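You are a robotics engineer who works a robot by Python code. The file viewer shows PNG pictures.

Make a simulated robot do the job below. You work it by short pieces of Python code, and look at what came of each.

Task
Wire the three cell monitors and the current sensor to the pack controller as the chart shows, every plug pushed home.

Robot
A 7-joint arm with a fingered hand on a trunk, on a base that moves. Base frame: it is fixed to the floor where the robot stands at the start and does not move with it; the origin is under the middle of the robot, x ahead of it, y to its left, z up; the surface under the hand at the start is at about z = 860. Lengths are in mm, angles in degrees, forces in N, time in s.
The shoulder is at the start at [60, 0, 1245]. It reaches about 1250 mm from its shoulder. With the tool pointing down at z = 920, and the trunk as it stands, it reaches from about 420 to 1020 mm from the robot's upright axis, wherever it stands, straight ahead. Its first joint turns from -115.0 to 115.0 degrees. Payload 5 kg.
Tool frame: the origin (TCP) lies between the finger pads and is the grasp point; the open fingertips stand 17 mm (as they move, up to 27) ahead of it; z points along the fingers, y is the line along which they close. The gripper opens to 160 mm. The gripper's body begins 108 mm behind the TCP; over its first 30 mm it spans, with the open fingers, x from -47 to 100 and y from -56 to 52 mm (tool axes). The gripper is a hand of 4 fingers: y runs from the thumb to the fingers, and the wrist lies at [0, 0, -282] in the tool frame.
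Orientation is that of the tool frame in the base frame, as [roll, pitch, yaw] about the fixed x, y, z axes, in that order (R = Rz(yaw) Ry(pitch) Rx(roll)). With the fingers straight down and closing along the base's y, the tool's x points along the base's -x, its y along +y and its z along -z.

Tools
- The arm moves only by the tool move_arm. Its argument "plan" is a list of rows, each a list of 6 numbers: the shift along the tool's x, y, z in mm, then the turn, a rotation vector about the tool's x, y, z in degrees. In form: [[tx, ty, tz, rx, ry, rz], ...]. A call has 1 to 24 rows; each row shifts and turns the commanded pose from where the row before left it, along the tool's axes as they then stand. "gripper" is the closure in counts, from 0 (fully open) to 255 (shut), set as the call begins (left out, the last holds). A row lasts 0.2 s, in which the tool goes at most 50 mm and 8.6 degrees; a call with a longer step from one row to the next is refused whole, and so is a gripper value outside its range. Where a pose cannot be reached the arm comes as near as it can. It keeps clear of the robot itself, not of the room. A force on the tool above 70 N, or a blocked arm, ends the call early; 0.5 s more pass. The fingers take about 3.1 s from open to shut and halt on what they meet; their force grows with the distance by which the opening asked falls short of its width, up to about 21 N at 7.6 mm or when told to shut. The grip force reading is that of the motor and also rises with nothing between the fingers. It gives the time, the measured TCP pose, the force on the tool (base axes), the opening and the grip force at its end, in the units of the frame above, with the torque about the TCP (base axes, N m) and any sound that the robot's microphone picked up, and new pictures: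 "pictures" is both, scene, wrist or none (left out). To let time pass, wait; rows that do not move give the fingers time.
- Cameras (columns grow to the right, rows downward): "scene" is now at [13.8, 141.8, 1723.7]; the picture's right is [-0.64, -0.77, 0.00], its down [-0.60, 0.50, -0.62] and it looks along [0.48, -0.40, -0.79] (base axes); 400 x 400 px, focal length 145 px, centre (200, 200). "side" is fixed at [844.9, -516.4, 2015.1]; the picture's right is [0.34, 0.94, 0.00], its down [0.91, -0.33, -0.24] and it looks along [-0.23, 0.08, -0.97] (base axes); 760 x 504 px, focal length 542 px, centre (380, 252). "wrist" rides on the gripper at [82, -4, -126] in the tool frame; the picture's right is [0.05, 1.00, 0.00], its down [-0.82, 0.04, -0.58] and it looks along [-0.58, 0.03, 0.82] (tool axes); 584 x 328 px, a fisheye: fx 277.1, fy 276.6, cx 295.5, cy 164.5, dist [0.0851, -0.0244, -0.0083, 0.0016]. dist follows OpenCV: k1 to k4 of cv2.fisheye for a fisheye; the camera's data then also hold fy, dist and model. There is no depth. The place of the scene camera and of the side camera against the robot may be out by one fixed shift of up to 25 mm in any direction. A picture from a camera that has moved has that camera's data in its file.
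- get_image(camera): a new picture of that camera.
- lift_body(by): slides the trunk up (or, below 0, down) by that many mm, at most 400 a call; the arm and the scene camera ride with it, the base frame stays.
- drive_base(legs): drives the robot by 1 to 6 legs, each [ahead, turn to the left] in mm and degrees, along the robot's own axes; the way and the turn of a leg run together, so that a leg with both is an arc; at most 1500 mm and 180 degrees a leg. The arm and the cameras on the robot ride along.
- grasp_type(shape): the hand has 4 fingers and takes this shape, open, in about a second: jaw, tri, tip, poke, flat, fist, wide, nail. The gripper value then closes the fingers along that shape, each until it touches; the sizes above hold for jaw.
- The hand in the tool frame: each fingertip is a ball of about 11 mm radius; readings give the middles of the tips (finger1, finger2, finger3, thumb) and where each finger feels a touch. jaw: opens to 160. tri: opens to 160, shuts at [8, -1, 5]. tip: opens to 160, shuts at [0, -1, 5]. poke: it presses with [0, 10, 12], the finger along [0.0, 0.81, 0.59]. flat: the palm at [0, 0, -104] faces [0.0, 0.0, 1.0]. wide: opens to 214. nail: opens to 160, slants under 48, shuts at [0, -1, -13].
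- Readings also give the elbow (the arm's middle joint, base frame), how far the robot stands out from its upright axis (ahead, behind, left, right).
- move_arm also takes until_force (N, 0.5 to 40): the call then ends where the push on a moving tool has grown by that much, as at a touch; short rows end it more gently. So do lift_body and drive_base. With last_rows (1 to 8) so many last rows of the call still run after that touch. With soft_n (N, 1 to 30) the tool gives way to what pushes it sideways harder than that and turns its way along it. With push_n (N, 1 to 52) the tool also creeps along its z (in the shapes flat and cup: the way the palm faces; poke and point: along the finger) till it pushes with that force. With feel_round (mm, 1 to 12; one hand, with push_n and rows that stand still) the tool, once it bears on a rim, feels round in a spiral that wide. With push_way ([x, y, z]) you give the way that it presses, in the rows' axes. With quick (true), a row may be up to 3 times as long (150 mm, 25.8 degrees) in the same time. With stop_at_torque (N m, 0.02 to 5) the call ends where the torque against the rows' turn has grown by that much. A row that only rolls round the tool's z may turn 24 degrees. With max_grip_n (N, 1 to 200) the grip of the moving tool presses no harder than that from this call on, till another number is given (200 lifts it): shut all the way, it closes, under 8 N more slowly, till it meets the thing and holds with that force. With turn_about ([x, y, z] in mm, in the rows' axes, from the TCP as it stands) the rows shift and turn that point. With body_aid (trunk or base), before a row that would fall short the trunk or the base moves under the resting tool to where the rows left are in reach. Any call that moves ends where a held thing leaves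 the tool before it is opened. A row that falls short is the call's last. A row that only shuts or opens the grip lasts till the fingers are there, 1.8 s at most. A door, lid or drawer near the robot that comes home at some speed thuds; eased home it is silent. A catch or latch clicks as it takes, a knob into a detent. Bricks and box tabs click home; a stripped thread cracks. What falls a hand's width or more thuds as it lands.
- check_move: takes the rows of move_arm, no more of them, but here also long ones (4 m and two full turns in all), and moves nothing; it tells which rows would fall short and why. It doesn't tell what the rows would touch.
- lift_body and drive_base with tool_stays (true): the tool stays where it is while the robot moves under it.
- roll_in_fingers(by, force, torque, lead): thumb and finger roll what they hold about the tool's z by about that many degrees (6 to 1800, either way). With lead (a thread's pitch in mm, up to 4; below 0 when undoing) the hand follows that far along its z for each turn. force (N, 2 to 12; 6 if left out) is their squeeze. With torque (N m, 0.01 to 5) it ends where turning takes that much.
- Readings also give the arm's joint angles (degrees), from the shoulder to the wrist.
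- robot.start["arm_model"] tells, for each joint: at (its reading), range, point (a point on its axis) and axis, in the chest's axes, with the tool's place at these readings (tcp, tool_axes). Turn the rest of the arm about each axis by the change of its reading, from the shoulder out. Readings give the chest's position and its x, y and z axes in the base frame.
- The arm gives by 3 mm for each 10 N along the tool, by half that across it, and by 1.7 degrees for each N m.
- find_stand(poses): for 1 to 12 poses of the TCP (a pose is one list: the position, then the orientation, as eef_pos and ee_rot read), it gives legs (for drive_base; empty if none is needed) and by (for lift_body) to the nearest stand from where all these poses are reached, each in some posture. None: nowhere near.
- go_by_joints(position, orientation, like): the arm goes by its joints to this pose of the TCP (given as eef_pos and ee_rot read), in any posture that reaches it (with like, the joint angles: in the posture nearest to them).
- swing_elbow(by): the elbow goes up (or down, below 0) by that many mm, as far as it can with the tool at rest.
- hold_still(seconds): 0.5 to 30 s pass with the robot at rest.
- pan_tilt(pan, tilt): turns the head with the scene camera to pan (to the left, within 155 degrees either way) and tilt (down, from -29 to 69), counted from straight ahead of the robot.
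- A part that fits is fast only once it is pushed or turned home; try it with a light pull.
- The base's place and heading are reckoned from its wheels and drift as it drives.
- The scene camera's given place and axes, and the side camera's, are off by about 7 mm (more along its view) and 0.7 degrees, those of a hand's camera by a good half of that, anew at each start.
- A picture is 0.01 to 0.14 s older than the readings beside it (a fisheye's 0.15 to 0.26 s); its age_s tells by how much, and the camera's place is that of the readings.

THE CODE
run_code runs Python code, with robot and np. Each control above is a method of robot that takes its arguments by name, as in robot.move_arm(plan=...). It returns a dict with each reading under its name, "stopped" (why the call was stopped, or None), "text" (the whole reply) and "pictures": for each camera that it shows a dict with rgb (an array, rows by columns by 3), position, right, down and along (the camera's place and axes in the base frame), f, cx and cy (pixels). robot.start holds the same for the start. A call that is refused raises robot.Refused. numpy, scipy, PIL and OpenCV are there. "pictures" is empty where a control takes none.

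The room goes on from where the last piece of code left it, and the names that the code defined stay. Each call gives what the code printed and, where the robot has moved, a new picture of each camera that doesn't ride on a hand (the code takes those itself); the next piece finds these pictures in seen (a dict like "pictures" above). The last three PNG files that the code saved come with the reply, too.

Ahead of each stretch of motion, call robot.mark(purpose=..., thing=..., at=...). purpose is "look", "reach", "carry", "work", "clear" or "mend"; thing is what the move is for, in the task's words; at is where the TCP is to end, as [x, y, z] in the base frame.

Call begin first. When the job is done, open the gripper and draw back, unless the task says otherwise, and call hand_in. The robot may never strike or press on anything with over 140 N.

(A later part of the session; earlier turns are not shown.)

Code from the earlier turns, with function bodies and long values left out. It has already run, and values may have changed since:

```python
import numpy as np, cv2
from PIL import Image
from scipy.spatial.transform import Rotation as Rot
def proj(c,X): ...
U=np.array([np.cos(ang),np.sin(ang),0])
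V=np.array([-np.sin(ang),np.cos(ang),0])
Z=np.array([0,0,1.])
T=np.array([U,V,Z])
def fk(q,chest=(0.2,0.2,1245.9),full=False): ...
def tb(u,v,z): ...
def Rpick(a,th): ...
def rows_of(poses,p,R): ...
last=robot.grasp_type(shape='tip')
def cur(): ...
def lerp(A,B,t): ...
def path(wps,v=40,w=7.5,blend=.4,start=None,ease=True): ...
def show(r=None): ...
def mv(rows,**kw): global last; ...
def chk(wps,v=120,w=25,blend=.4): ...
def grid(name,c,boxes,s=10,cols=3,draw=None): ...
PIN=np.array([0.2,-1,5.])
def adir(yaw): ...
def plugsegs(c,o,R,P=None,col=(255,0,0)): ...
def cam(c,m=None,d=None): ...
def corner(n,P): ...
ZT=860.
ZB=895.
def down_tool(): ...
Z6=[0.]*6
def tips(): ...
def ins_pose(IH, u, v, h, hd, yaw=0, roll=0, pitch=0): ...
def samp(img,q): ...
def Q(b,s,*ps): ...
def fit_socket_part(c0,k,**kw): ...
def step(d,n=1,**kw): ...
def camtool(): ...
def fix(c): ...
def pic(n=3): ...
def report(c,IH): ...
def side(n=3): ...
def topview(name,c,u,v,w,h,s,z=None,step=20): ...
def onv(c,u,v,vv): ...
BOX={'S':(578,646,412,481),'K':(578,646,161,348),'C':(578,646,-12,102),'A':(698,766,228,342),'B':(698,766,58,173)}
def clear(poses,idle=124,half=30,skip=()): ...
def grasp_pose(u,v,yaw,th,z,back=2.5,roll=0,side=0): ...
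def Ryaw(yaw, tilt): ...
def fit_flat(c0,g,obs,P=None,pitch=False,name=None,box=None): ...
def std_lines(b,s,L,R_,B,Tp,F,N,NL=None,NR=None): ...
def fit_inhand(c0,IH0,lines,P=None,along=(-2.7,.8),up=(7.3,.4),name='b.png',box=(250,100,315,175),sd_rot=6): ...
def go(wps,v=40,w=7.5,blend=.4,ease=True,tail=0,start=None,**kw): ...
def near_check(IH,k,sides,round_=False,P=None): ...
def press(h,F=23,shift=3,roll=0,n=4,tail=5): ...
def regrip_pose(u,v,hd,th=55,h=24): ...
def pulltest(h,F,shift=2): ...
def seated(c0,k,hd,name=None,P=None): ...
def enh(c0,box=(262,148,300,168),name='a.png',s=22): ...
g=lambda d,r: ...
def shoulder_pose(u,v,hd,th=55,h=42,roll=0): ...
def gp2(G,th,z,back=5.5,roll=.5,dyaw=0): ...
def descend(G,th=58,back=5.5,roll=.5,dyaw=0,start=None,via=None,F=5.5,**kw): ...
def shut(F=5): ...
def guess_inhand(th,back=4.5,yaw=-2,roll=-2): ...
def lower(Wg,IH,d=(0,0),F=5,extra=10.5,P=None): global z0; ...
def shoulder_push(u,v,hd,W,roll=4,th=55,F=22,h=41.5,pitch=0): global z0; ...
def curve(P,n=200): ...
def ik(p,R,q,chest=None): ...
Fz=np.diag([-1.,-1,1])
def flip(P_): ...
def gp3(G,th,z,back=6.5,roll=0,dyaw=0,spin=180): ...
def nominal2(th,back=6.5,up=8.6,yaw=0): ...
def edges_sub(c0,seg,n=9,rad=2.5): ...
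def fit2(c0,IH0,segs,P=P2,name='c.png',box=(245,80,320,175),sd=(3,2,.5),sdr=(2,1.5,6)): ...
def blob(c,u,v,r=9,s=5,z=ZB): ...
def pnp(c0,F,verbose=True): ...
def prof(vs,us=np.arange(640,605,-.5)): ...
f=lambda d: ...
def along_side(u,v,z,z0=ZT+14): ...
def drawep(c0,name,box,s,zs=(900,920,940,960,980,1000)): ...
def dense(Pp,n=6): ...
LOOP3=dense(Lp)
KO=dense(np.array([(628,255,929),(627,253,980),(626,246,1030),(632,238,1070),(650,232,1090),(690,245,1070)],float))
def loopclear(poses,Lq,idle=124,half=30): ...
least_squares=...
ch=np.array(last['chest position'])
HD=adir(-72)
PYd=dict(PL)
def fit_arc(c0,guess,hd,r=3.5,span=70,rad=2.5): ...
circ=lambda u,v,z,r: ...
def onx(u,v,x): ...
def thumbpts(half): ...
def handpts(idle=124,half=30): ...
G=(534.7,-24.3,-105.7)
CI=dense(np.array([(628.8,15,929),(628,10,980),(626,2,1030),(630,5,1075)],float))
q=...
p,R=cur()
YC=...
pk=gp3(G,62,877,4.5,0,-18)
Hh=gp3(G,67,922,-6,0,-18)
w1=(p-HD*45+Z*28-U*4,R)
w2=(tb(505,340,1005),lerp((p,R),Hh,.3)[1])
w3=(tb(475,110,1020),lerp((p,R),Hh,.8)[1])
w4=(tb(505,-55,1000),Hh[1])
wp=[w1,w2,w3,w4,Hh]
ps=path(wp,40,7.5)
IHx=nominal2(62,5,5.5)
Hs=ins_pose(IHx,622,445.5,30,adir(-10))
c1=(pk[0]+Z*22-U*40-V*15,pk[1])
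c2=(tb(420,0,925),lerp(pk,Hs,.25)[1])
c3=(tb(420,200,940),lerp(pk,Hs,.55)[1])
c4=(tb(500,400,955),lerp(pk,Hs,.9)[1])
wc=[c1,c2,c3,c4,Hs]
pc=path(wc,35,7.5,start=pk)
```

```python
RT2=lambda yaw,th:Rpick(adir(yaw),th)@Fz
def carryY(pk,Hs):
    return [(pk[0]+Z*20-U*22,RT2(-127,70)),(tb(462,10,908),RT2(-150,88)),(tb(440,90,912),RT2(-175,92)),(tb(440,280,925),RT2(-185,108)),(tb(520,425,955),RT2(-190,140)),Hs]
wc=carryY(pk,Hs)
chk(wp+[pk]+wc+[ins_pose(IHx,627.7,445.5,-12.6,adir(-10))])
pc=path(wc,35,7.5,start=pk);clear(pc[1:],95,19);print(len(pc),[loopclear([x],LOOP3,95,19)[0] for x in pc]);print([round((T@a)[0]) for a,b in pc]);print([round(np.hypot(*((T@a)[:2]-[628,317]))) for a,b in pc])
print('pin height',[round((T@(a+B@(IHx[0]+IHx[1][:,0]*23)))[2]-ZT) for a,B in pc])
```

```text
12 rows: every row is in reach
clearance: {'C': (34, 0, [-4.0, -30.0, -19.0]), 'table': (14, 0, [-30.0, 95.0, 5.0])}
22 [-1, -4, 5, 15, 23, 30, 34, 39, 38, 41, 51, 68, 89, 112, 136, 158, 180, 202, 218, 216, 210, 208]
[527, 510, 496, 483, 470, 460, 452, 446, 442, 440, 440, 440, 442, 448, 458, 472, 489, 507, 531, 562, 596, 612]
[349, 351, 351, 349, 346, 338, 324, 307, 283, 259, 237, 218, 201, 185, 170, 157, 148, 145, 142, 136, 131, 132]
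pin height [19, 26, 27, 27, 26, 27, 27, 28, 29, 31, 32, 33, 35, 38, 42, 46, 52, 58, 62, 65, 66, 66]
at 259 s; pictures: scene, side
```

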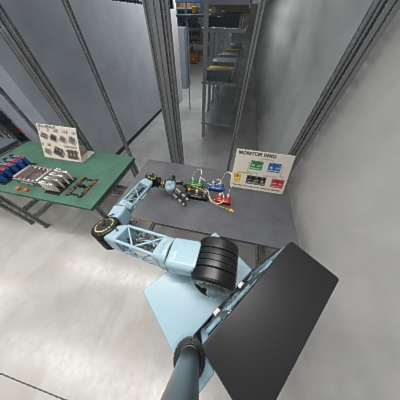

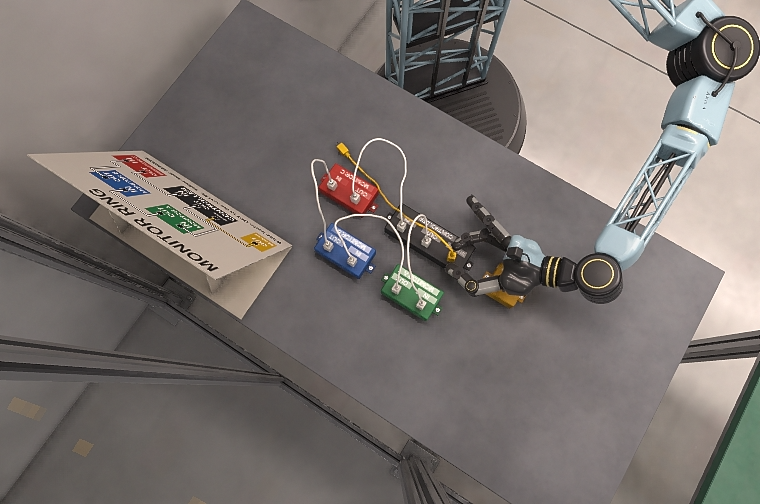

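```python
p,R=cur()
Hh=gp3(G,67,915,-8,0,-18)
wp=[w1,w2,w3,w4,Hh];ps=path(wp,36,7.5)
rows=rows_of(ps,*cur());k=next(i for i,(a,b) in enumerate(ps) if a[2]-p[2]>40)+1;print(len(rows),k)
robot.mark(purpose='clear',thing='yellow plug in controller SENSOR',at=[float(x) for x in ps[k-1][0]])
mv(rows[:k]);show()
if not last['stopped']:
    robot.mark(purpose='reach',thing='yellow sensor lead, free plug',at=[float(x) for x in Hh[0]])
    mv(rows[k:]+[Z6],gripper=213);show()
W=pic(3);tips()
topview('c.png',cam(W),545,-24,110,110,9,z=ZT+15.3,step=10)
Image.fromarray(W['rgb']).resize((1168,656),Image.LANCZOS).save('b.png')
topview('a.png',cam(W),560,-15,110,110,8,z=ZB,step=10)
```

```text
19 3
t 260.1 uvz [571.9 359.5 961.4] rpy [-172.9, -61.0, -137.1] F(uvz) [0.3 0.9 0.8] M [-0.01 -0.   -0.01] w 28.2 gf 0.1 q [-40, 98, -81, 89, -144, -76, 6] stop: None
   > joints allow a turn about the tool's z of: [40.0, -190.0]
t 263.9 uvz [536.1 -29.3 919. ] rpy [179.7, -22.9, -175.8] F(uvz) [ 0.4 -0.3  0.1] M [ 0.02 -0.01  0.06] w 26.8 gf 0.0 q [-2, 78, -72, 118, -116, -60, -18] stop: None
   > joints allow a turn about the tool's z of: [200.0, -190.0]
tips tool [[31.1, 123.8, -12.2], [-0.9, 23.1, 6.6], [-30.3, 124.7, -15.3], [-0.2, -26.0, 3.6]] heights [83.3, 53.1, 62.3, 55.9]
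at 264 s; pictures: scene, side, c.png, b.png, a.png
```

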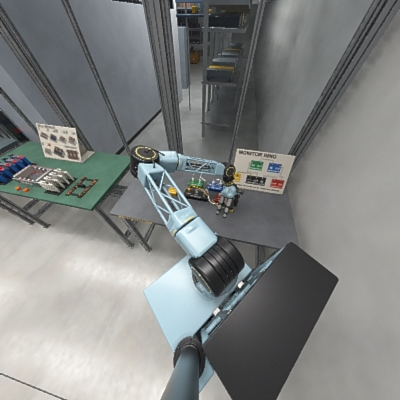

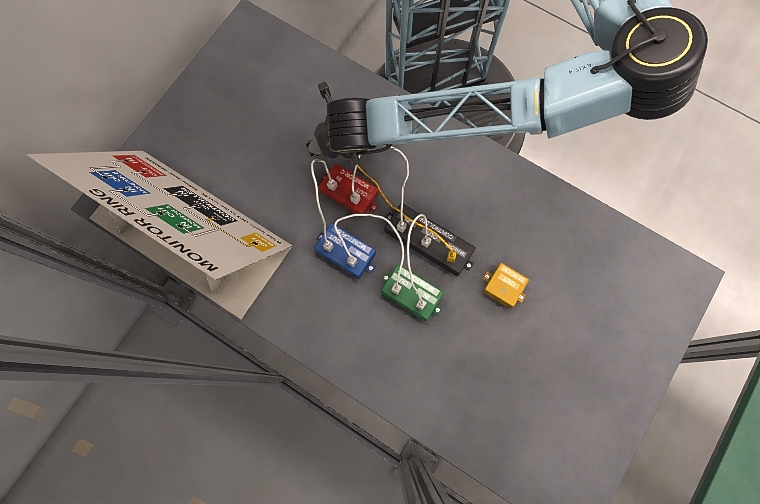

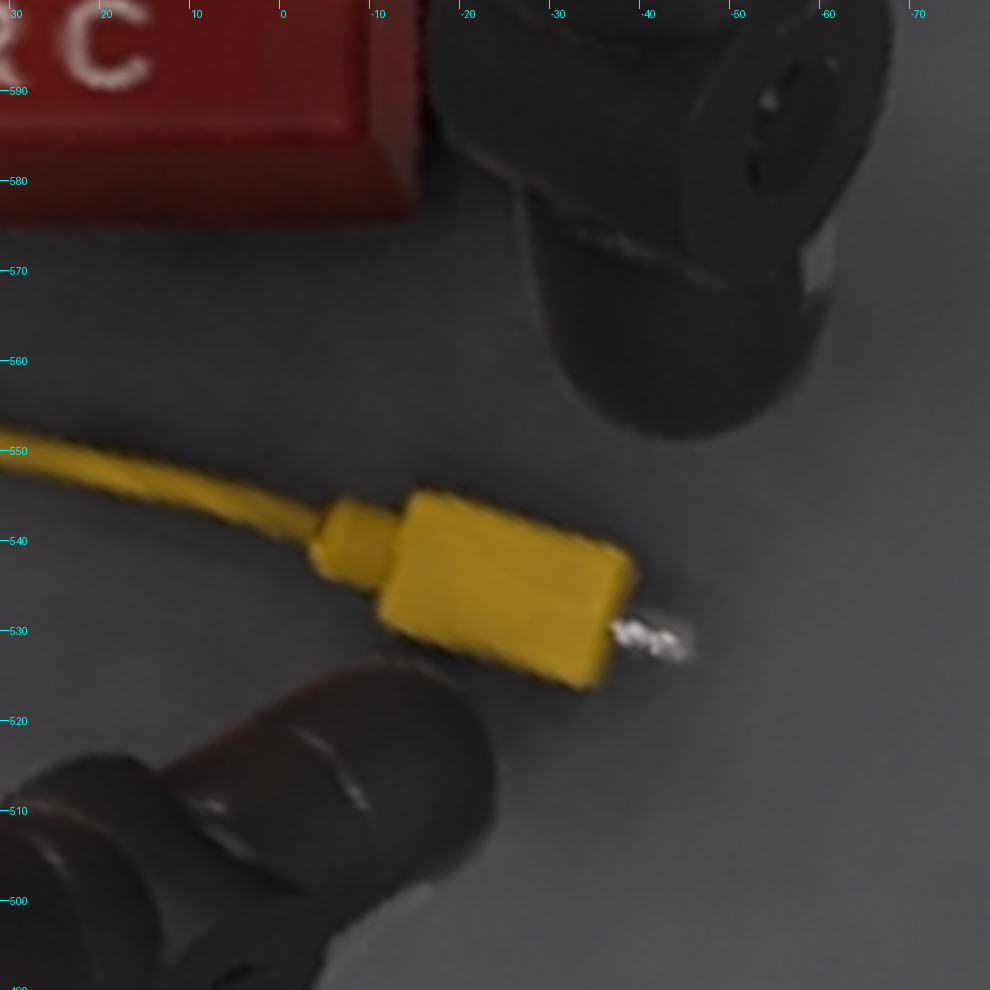

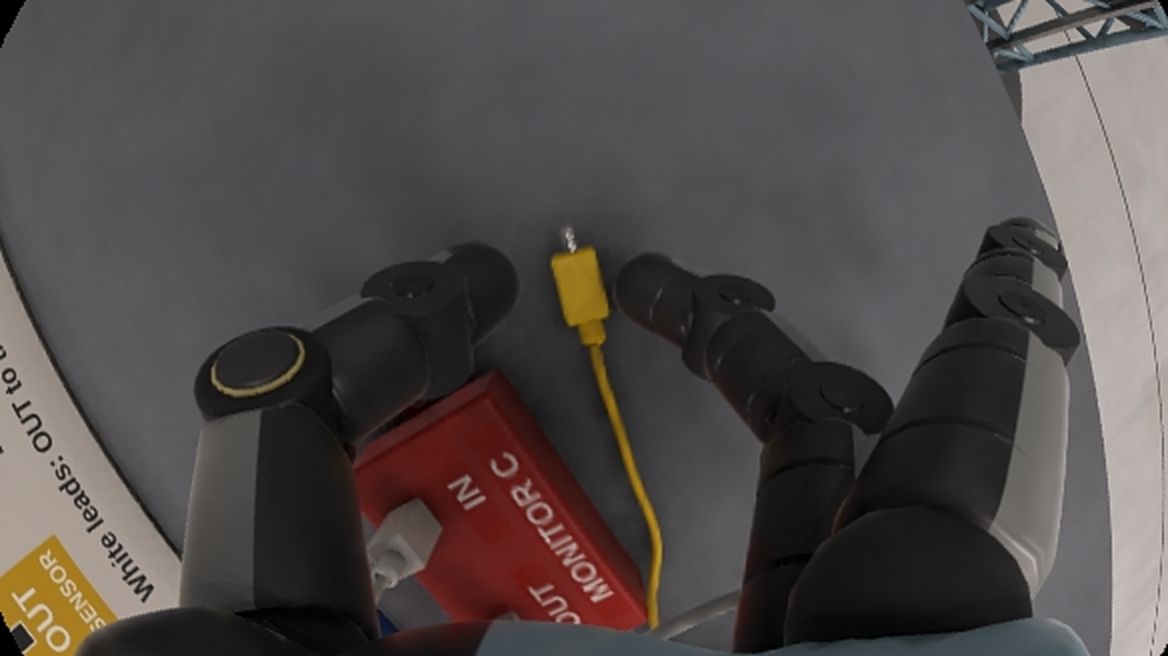

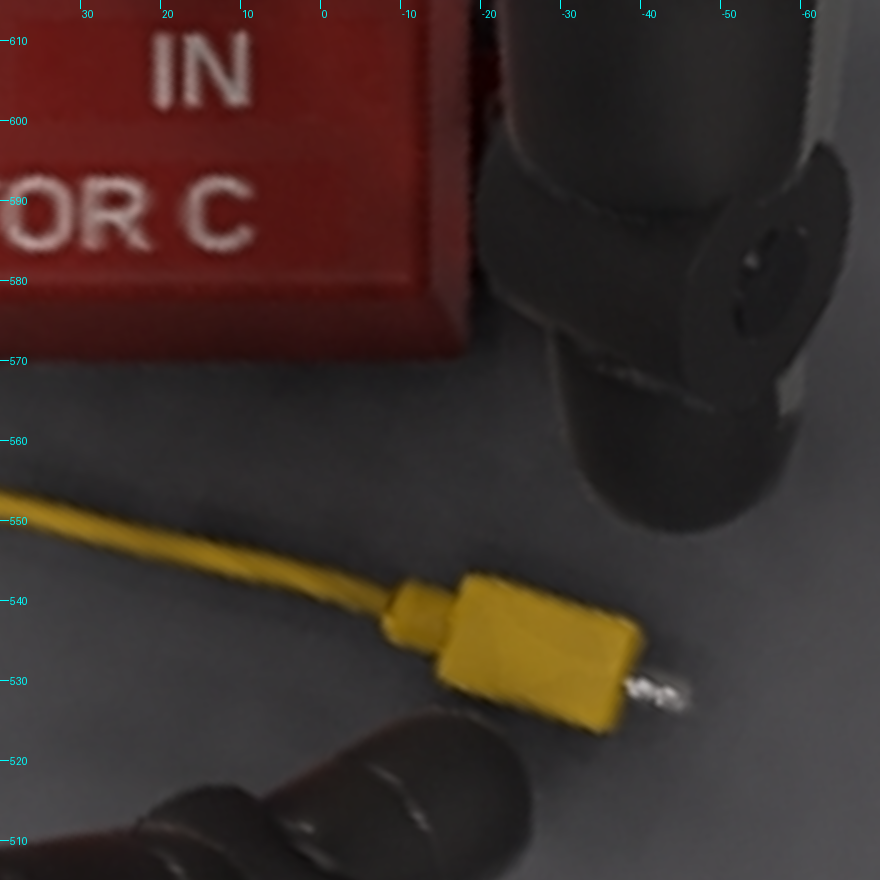

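```python
G=(534.8,-24.7,-107)
t=np.linspace(0,2*np.pi,36)
cyl=np.array([[x,-36.5+12.5*np.cos(a),-19+12.5*np.sin(a)] for x in np.linspace(-15,15,7) for a in t])
def boxd(e,Pp):
    X=(e[0]+Pp@e[1].T)@T.T;d=np.maximum(np.array([578.5,-13.3,0])-X,X-np.array([646,102,ZB]));return (np.linalg.norm(np.maximum(d,0),axis=1)+np.minimum(d.max(1),0)).min().round(1)
for th in (62,64):
    for dy in (-17,-20,-23):
        print(th,dy,[boxd(gp3(G,th,875.5,bk,0,dy),cyl) for bk in (3,4,5)])
```

```text
62 -17 [np.float64(5.7), np.float64(5.6), np.float64(5.4)]
62 -20 [np.float64(5.8), np.float64(5.4), np.float64(5.2)]
62 -23 [np.float64(6.5), np.float64(5.8), np.float64(5.3)]
64 -17 [np.float64(6.8), np.float64(6.6), np.float64(6.5)]
64 -20 [np.float64(7.0), np.float64(6.6), np.float64(6.3)]
64 -23 [np.float64(7.6), np.float64(7.0), np.float64(6.4)]
at 264 s; pictures: none, as the robot has not moved
```

```python
e=gp3(G,62,877.3,5,0,-17);v_=gp3(G,64,893,0,0,-17)
robot.mark(purpose='reach',thing='yellow sensor lead, free plug',at=[float(x) for x in e[0]])
go([v_,e],v=12,w=3,start=W['tcp']);tips()
if not last['stopped'] and (T@np.array(last['ft_force']))[2]<4:
    mv([Z6]*3,push_n=5,push_way=down_tool());show();tips()
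W1=pic(3);grid('a.png',W1,[(185,75,355,215)],s=6)
topview('c.png',cam(W1),535,-24,90,80,9,z=ZT+15.3,step=10)
p,R=W1['tcp'];print('pinch',(T@(p+R@PIN)).round(1))
```

```text
t 265.3 uvz [537.5 -16.7 880.8] rpy [-179.9, -28.0, -176.7] F(uvz) [ 0.9 -0.2 -0.2] M [0.   0.02 0.  ] w 26.8 gf 0.0 q [-4, 84, -71, 115, -117, -61, -12] stop: None
   > joints allow a turn about the tool's z of: [190.0, -190.0]
tips tool [[31.1, 123.8, -12.2], [-0.9, 23.1, 6.6], [-30.3, 124.7, -15.3], [-0.2, -26.0, 3.6]] heights [46.4, 14.9, 20.3, 18.0]
t 266.3 uvz [536.7 -17.1 880.4] rpy [-179.8, -28.0, -176.8] F(uvz) [ 0.6 -0.3  4.6] M [-0.09 -0.12 -0.01] w 26.8 gf 0.0 q [-4, 84, -70, 115, -117, -61, -12] stop: None
   > mean force: [0.32, 0.0, 0.83]
   > touch: [-, -, -, [-8.4, -29.4, 18.3]]
   > joints allow a turn about the tool's z of: [190.0, -190.0]
tips tool [[31.1, 123.8, -12.2], [-0.9, 23.1, 6.6], [-30.3, 124.7, -15.3], [-0.2, -26.0, 3.6]] heights [45.8, 14.5, 19.7, 17.6]
touch [None, None, None, [-8.4, -29.4, 18.3]]
pinch [536.5 -20.  875.9]
at 266 s; pictures: scene, side, a.png, c.png
```

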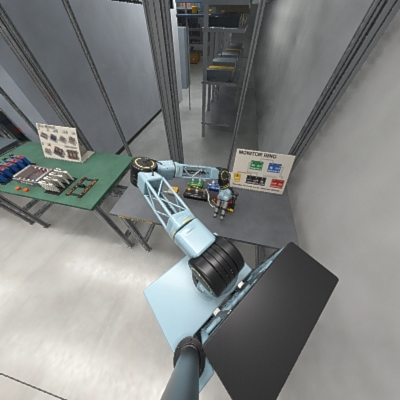

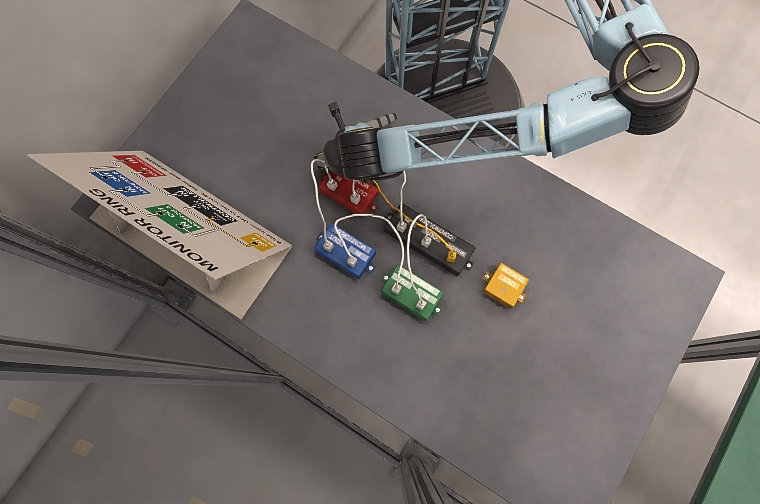

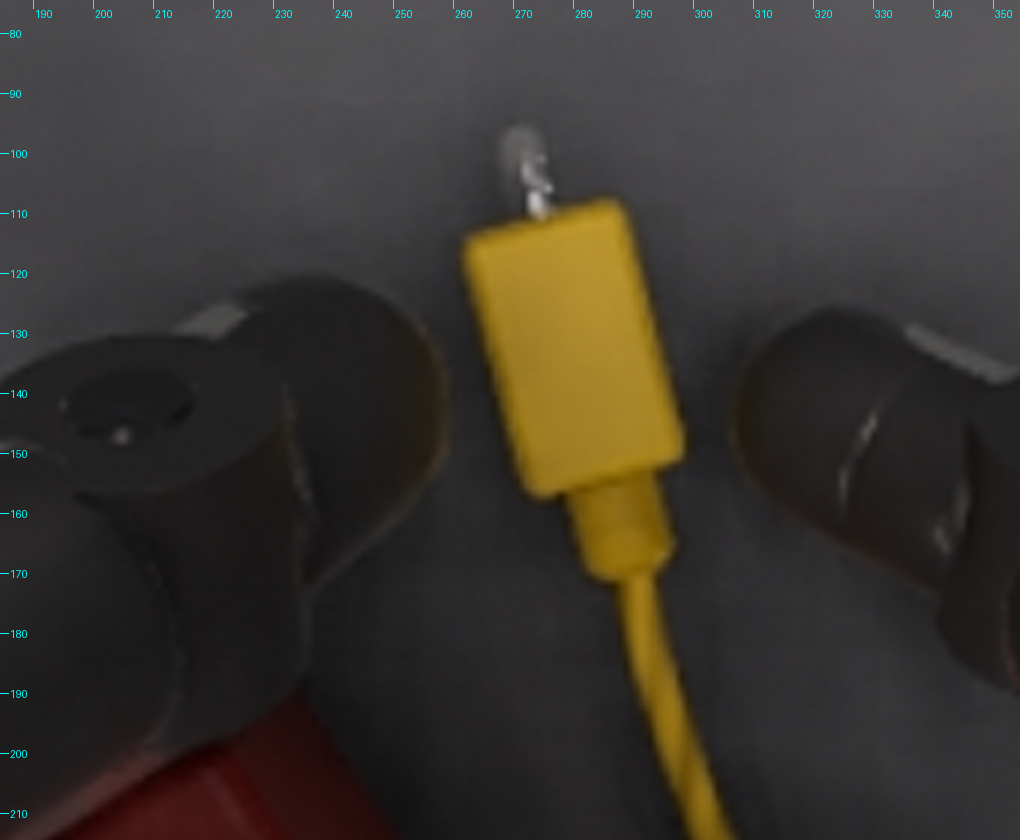

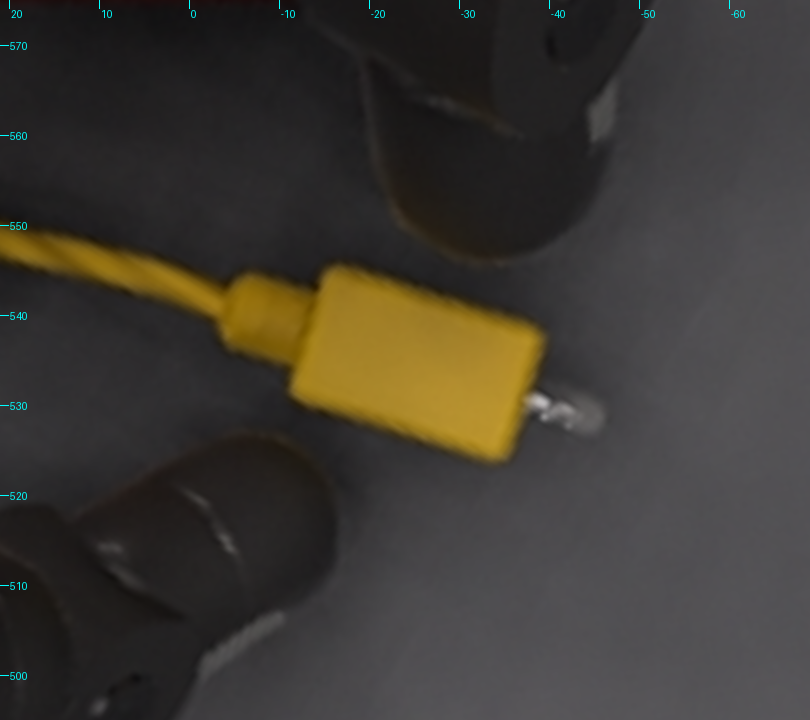

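```python
R=cur()[1];f=lambda d:[float(x) for x in R.T@d]+[0.,0.,0.]
mv([f(adir(-124)*1.5),Z6,Z6,Z6],gripper=255,push_n=4,push_way=down_tool());show();tips()
W2=pic(2);grid('a.png',W2,[(215,75,355,185)],s=7)
p,R=cur()
robot.mark(purpose='carry',thing='yellow plug for sensor OUT',at=[float(x) for x in p+Z*18-U*6])
go([(p+Z*9-U*1,R),(p+Z*18-U*6,R)],v=10);tips()
W3=pic(3);grid('b.png',W3,[(245,85,320,180)],s=10)
```

```text
t 267.6 uvz [537.5 -18.7 880.7] rpy [-179.6, -28.0, -176.8] F(uvz) [ 0.8 -1.   3.2] M [-0.02 -0.06  0.05] w 11.2 gf 21.0 q [-4, 84, -70, 115, -116, -61, -12] stop: None
   > mean force: [0.1, -1.52, 4.72]
   > touch: [-, [-1.7, 6.7, 5.0], -, [-0.5, -12.0, 7.3]]
   > joints allow a turn about the tool's z of: [190.0, -190.0]
tips tool [[29.5, 113.7, -6.2], [0.6, 14.3, 6.0], [-30.2, 117.2, -9.2], [0.8, -18.8, 4.1]] heights [39.7, 16.0, 14.3, 18.0]
touch [None, [-1.7, 6.7, 5.0], None, [-0.5, -12.0, 7.3]]
t 268.9 uvz [529.4 -19.6 897.4] rpy [-179.9, -28.0, -176.9] F(uvz) [-0.7  0.6  0.8] M [ 0.02 -0.01  0.02] w 9.8 gf 8.9 q [-4, 82, -72, 117, -118, -61, -12] stop: None
   > touch: [-, [-1.0, 5.6, 6.1], -, [1.9, -10.4, 4.1]]
   > joints allow a turn about the tool's z of: [190.0, -190.0]
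tips tool [[29.8, 93.4, 4.2], [-0.3, 16.2, 5.8], [-29.4, 93.8, 5.4], [0.4, -19.6, 3.8]] heights [47.9, 32.5, 19.1, 34.7]
touch [None, [-1.0, 5.6, 6.1], None, [1.9, -10.4, 4.1]]
at 269 s; pictures: scene, side, a.png, b.png
```

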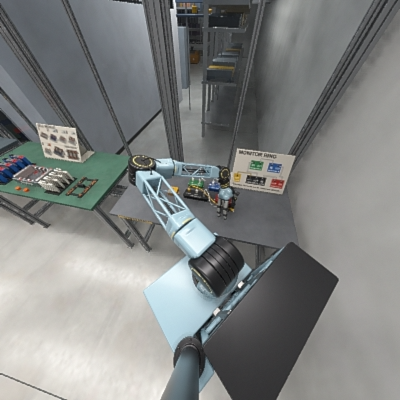

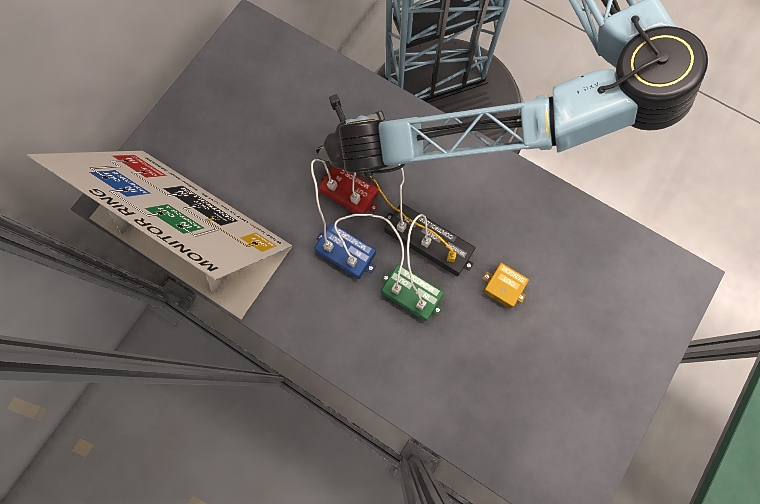

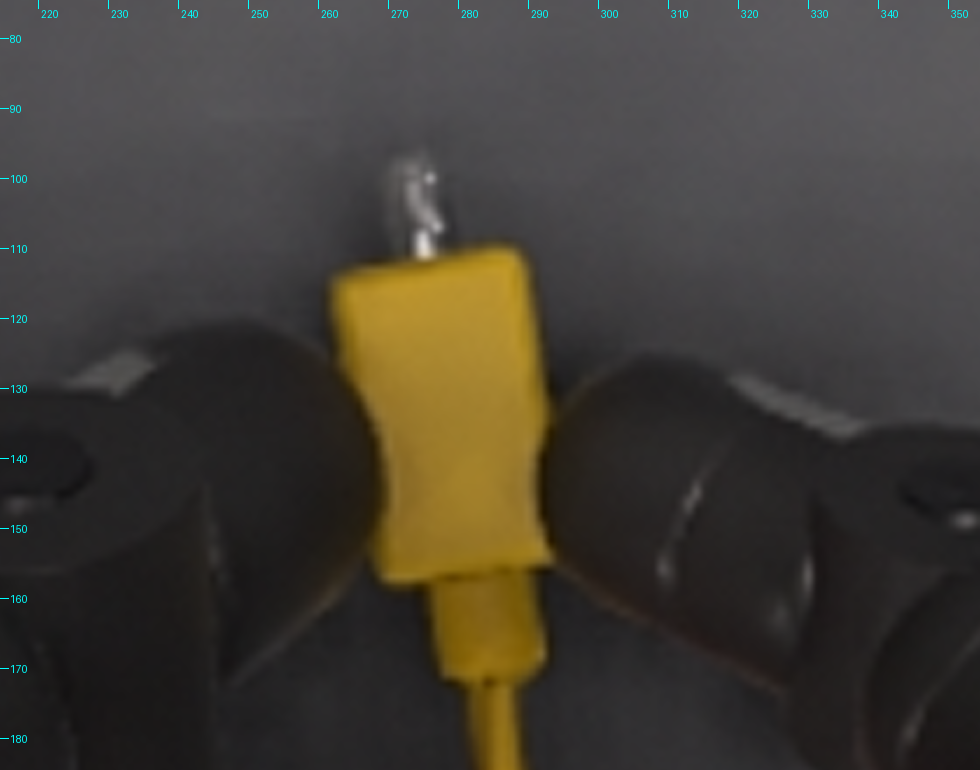

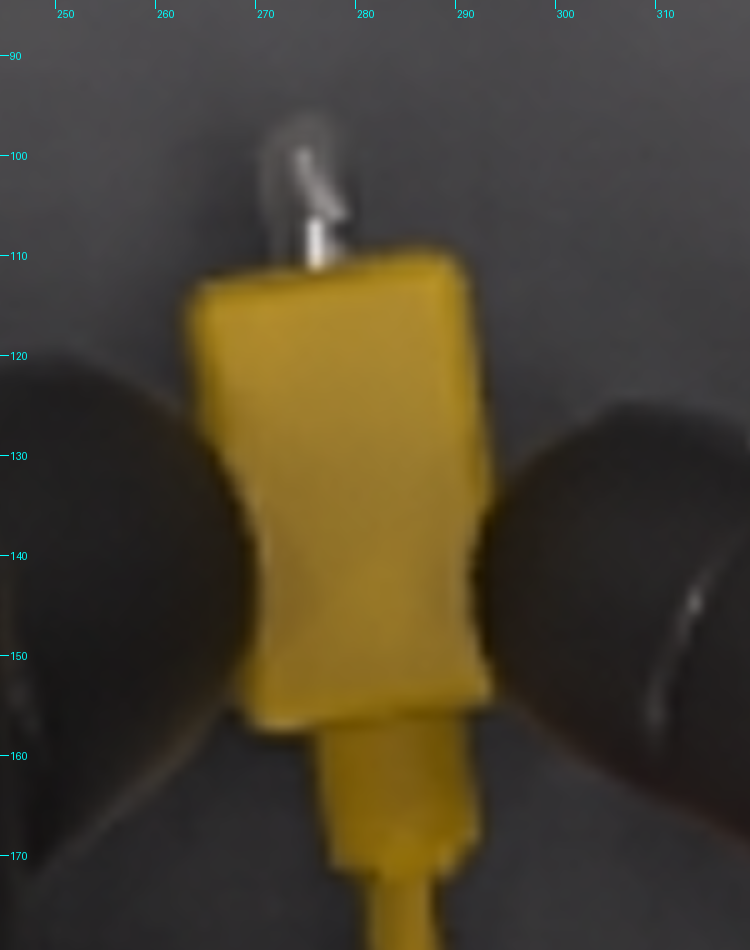

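```python
PY2=dict(PYd);PY2.update(W=15.7,H=15.6)
SEGY=[('rlt','flt',[(263.3,117),(264.3,124)]),('rrt','frt',[(291.3,114),(293.6,131)]),('rlt','rrt',[(270.5,157.6),(275,157.1)]),('rlt','rrt',[(291.5,155.2),(293,155)]),('flt','frt',[(266,112.8),(273,111.9)]),('flt','frt',[(280,110.8),(287,109.8)])]
IH=fit2(W3,nominal2(62,5,5.8,10),SEGY,P=PY2,sd=(3,3,.3),sdr=(1,.3,8),box=(245,85,320,180))
HS=adir(-10)
p,R=cur()
Hs=ins_pose(IH,627.7-5,445.5,24,HS)
wc=[(tb(505,-12,902),RT2(-130,74)),(tb(462,10,908),RT2(-150,88)),(tb(440,90,912),RT2(-175,92)),(tb(440,280,925),RT2(-185,108)),(tb(520,425,955),lerp((p,RT2(-190,125)),Hs,.55)[1]),Hs]
home=ins_pose(IH,627.7,445.5,-12.6,HS)
chk(wc+[home]);pc=path(wc,30,7);clear(pc,95,19);clear([home],95,19);print(len(pc),[loopclear([x],LOOP3,95,19)[0] for x in pc])
print('pin height',[round((T@(a+B@(IH[0]+IH[1][:,0]*23)))[2]-ZT) for a,B in pc])
print('camera at home',(T@(home[0]+home[1]@[82,0,-126])).round(),[(T@(home[0]+home[1]@np.array(x))).round() for x in([100,0,-108],[100,0,-138],[100,-25,-108])])
```

```text
x [ 0.19  0.54 -0.15 -0.11  0.01 -0.64] res px [-0.63  0.63 -0.03  0.13 -0.18  0.08] [[264.76, 120.36], [292.23, 122.53], [272.77, 157.56], [292.24, 155.03], [269.5, 112.32], [283.51, 110.34]]
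axis [ 0.871 -0.163  0.463] nose tip [21.4 -6.1 23.1]
7 rows: every row is in reach
clearance: {'S': (38, 24, [0.0, -19.0, 8.0]), 'C': (22, 0, [-4.0, -30.0, -19.0]), 'C_IN': (42, 0, [-4.0, -56.0, -52.0]), 'table': (10, 0, [-30.0, 95.0, 5.0])}
clearance: {'S': (1, 0, [0.0, -19.0, 8.0]), 'table': (22, 0, [85.0, 0.0, -126.0])}
25 [-5, -4, 6, 14, 22, 28, 32, 37, 37, 38, 41, 49, 63, 81, 99, 119, 139, 157, 175, 194, 209, 217, 211, 206, 204]
pin height [27, 26, 26, 26, 26, 26, 27, 27, 28, 29, 30, 32, 33, 34, 36, 39, 42, 46, 51, 56, 60, 62, 62, 61, 60]
camera at home [471. 477. 901.] [array([479., 480., 877.]), array([452., 482., 891.]), array([474., 455., 873.])]
at 269 s; pictures: scene, side, c.png
```

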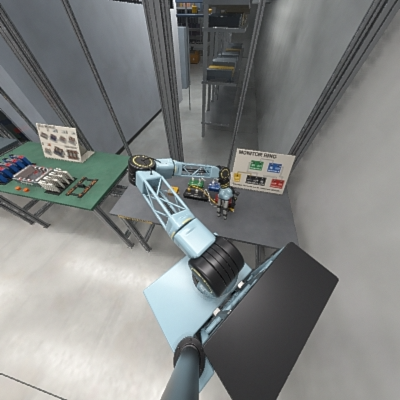

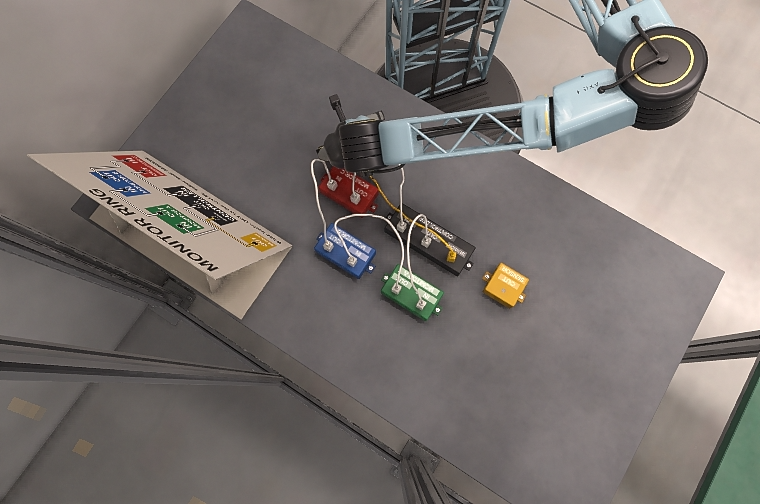

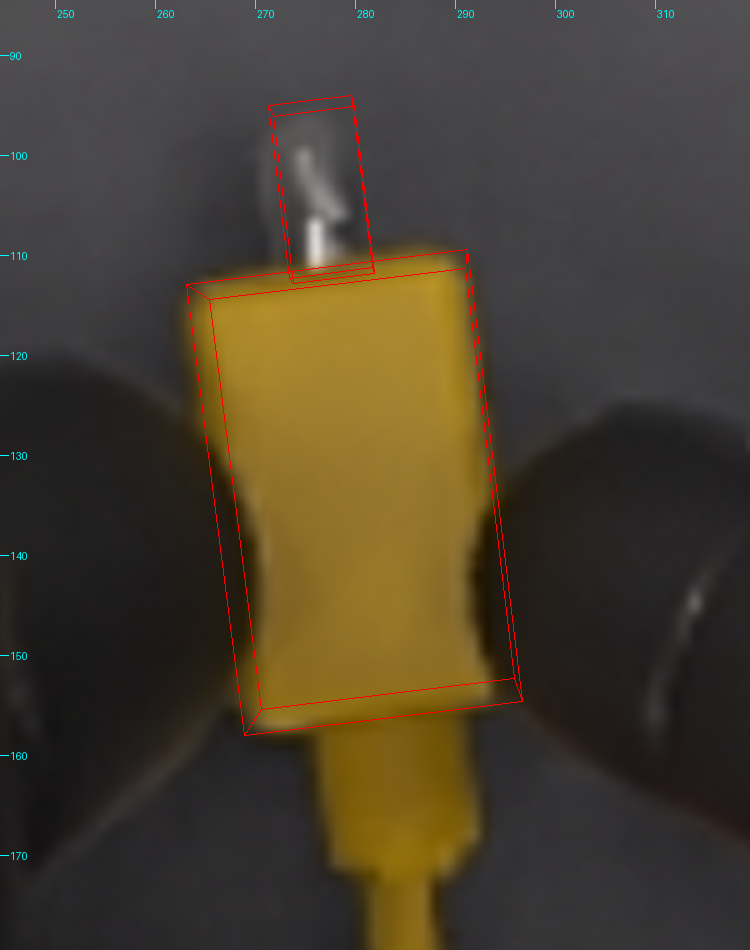

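```python
robot.mark(purpose='carry',thing='yellow plug for sensor OUT',at=[float(x) for x in Hs[0]])
go(wc,v=32,w=7.3,tail=1);tips();print(last['elbow'])
Wf=pic(4);grid('b.png',Wf,[(235,45,335,180)],s=8)
Image.fromarray(Wf['rgb']).resize((1168,656),Image.LANCZOS).save('a.png')
S=side(6);topview('c.png',S,590,300,560,360,2.2,z=ZB,step=20)
```

```text
t 275.0 uvz [611.6 451.3 948.9] rpy [160.4, 60.8, 100.4] F(uvz) [0.2 0.1 0.1] M [-0.    0.03  0.04] w 10.6 gf 9.3 q [-54, 91, -69, 119, -38, -13, 57] stop: None
   > touch: [-, [-0.5, 6.6, 5.8], -, [0.8, -9.3, 4.9]]
   > joints allow a turn about the tool's z of: [260.0, -50.0]
tips tool [[29.7, 93.8, 4.7], [0.1, 14.4, 6.0], [-29.6, 93.2, 5.0], [0.1, -19.5, 4.5]] heights [76.6, 88.8, 128.1, 84.0]
touch [None, [-0.5, 6.6, 5.8], None, [0.8, -9.3, 4.9]]
[379.8, 384.6, 1229.2]
at 275 s; pictures: scene, side, b.png, a.png, c.png
```

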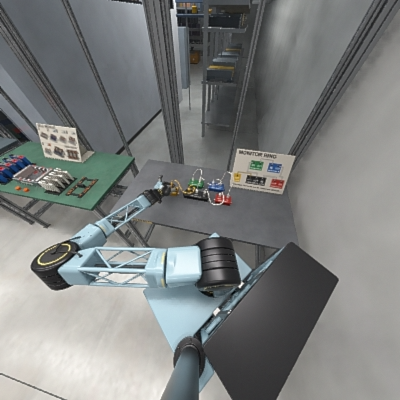

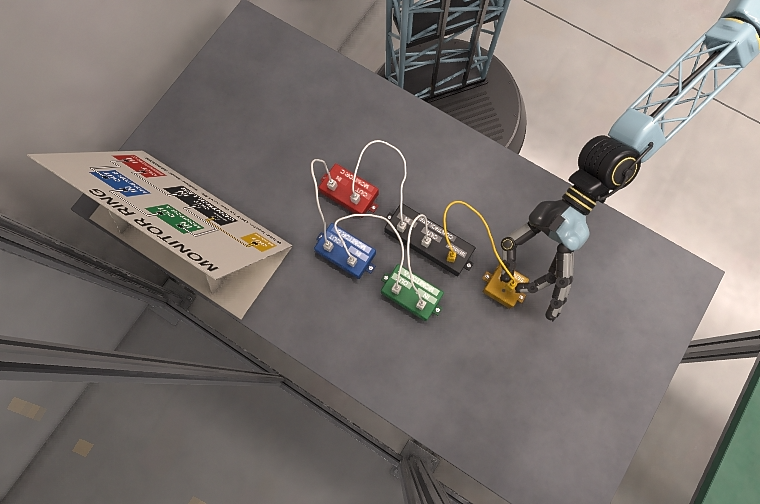

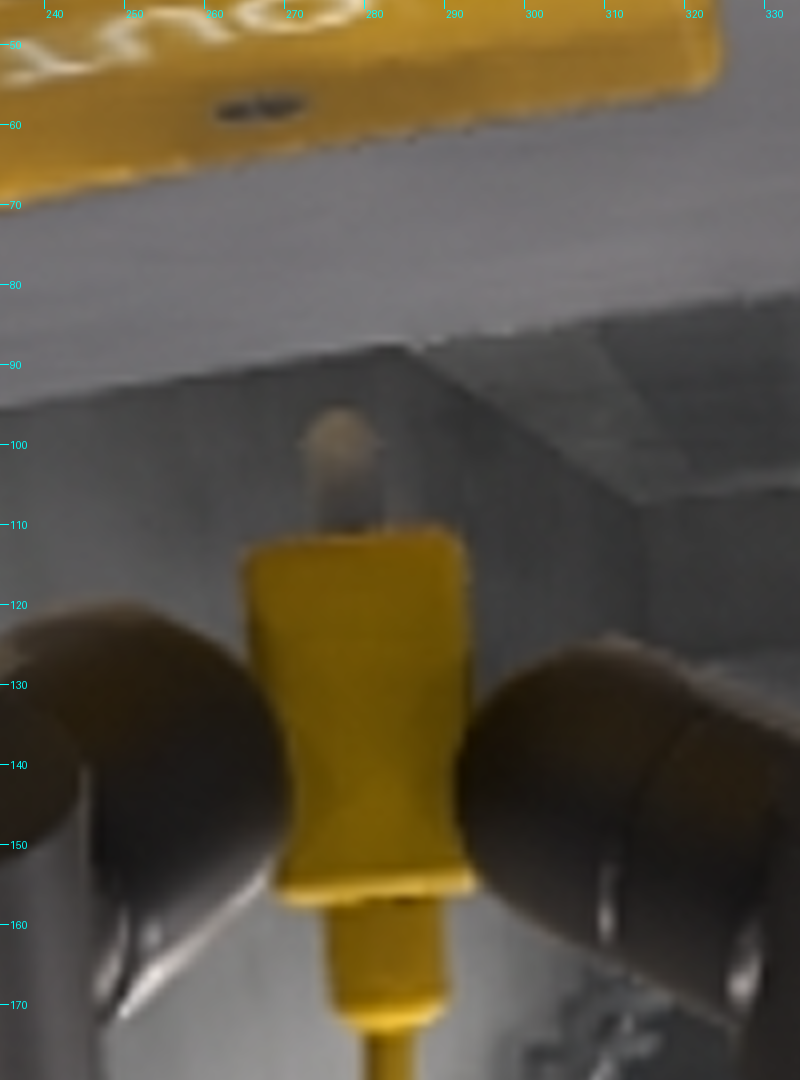

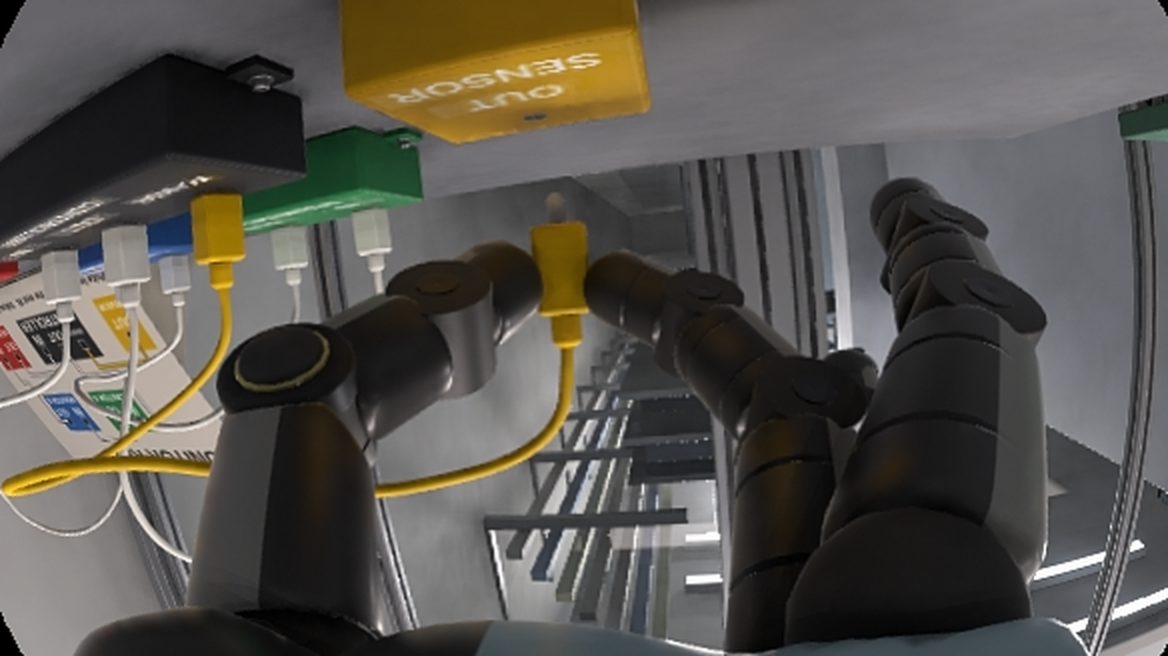

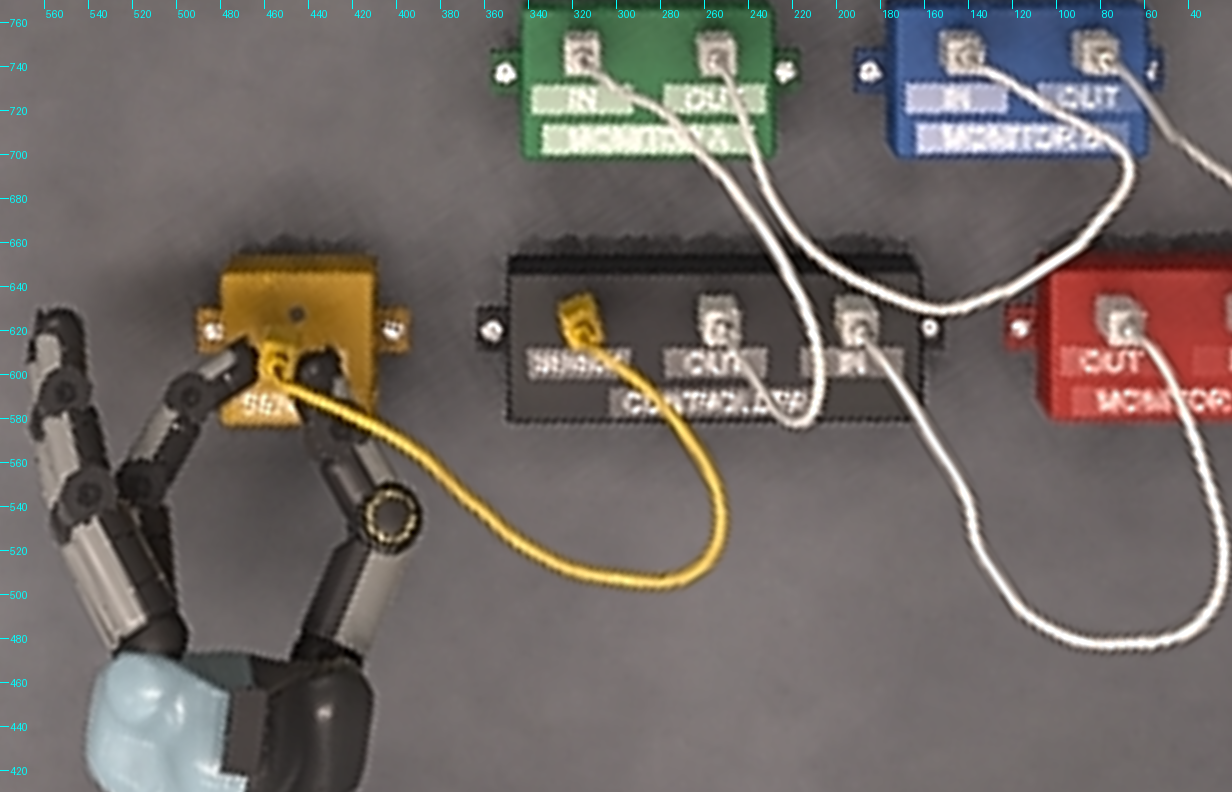

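```python
def fit3(c0,IH0,segs,pts,P=PY2,name='c.png',box=(250,85,315,180),sd=(3,3,.3),sdr=(1,.3,8)):
    c=cam(c0);p,R=c0['tcp'];lines=[(a,b,edges_sub(c0,s)) for a,b,s in segs]
    def pose(x): return IH0[0]+IH0[1]@x[:3],IH0[1]@Rot.from_rotvec(np.radians(x[3:])).as_matrix()
    def res(x):
        o,Rp=pose(x);r=[];pr=lambda X:proj(c,p+(o+np.array(X)@Rp.T)@R.T)
        for a,b,qs in lines:
            A,B=pr([corner(a,P),corner(b,P)]);d=(B-A)/np.linalg.norm(B-A)
            r+=[((q[0]-A[0])*d[1]-(q[1]-A[1])*d[0])/1.2 for q in qs]
        A,B=pr([[-20,0,0],[20,0,0]]);d=(B-A)/np.linalg.norm(B-A)
        r+=[((q[0]-A[0])*d[1]-(q[1]-A[1])*d[0])/.15 for q in pts]
        return np.concatenate([r,x[:3]/sd,x[3:]/sdr])
    s=least_squares(res,np.zeros(6));o,Rp=pose(s.x)
    print('x',s.x.round(2),'res',(s.fun[:9*len(lines)].reshape(len(lines),-1).mean(1)*1.2).round(2),(s.fun[9*len(lines):-6]*.15).round(2),'axis',Rp[:,0].round(3),'pin tip',(o+Rp[:,0]*(P['L']/2+P['l'])).round(1))
    grid(name,c0,[box],s=10,draw=plugsegs(c,p+R@o,R@Rp,P));return o,Rp
nl=edges_sub(Wf,[(275.2,159),(275.9,168)]).mean(0);nr=edges_sub(Wf,[(290.2,158),(290.9,167)]).mean(0);print(nl,nr)
SEGY=[('rlt','rrt',[(270,157.6),(274,157.3)]),('rlt','rrt',[(291,155.9),(293,155.7)]),('flt','frt',[(267,112.6),(272,112)]),('flt','frt',[(284,110.6),(290,110.2)])]
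IH=fit3(Wf,IH,SEGY,[(276.8,99.5),(nl+nr)/2,(279.0,116)])
grid('a.png',Wf,[(10,85,210,165)],s=6)
enh(Wf,(250,48,285,68),'b.png',s=24)
```

```text
[275.2596374  163.52258376] [289.97979321 162.54434942]
x [ 0.17  0.18 -0.33 -0.06 -0.01 -1.96] res [ 1.11  0.9  -1.27 -0.71] [ 0.31  0.12 -0.43] axis [ 0.876 -0.129  0.466] pin tip [21.5 -5.6 23.5]
at 275 s; pictures: c.png, a.png, b.png
```

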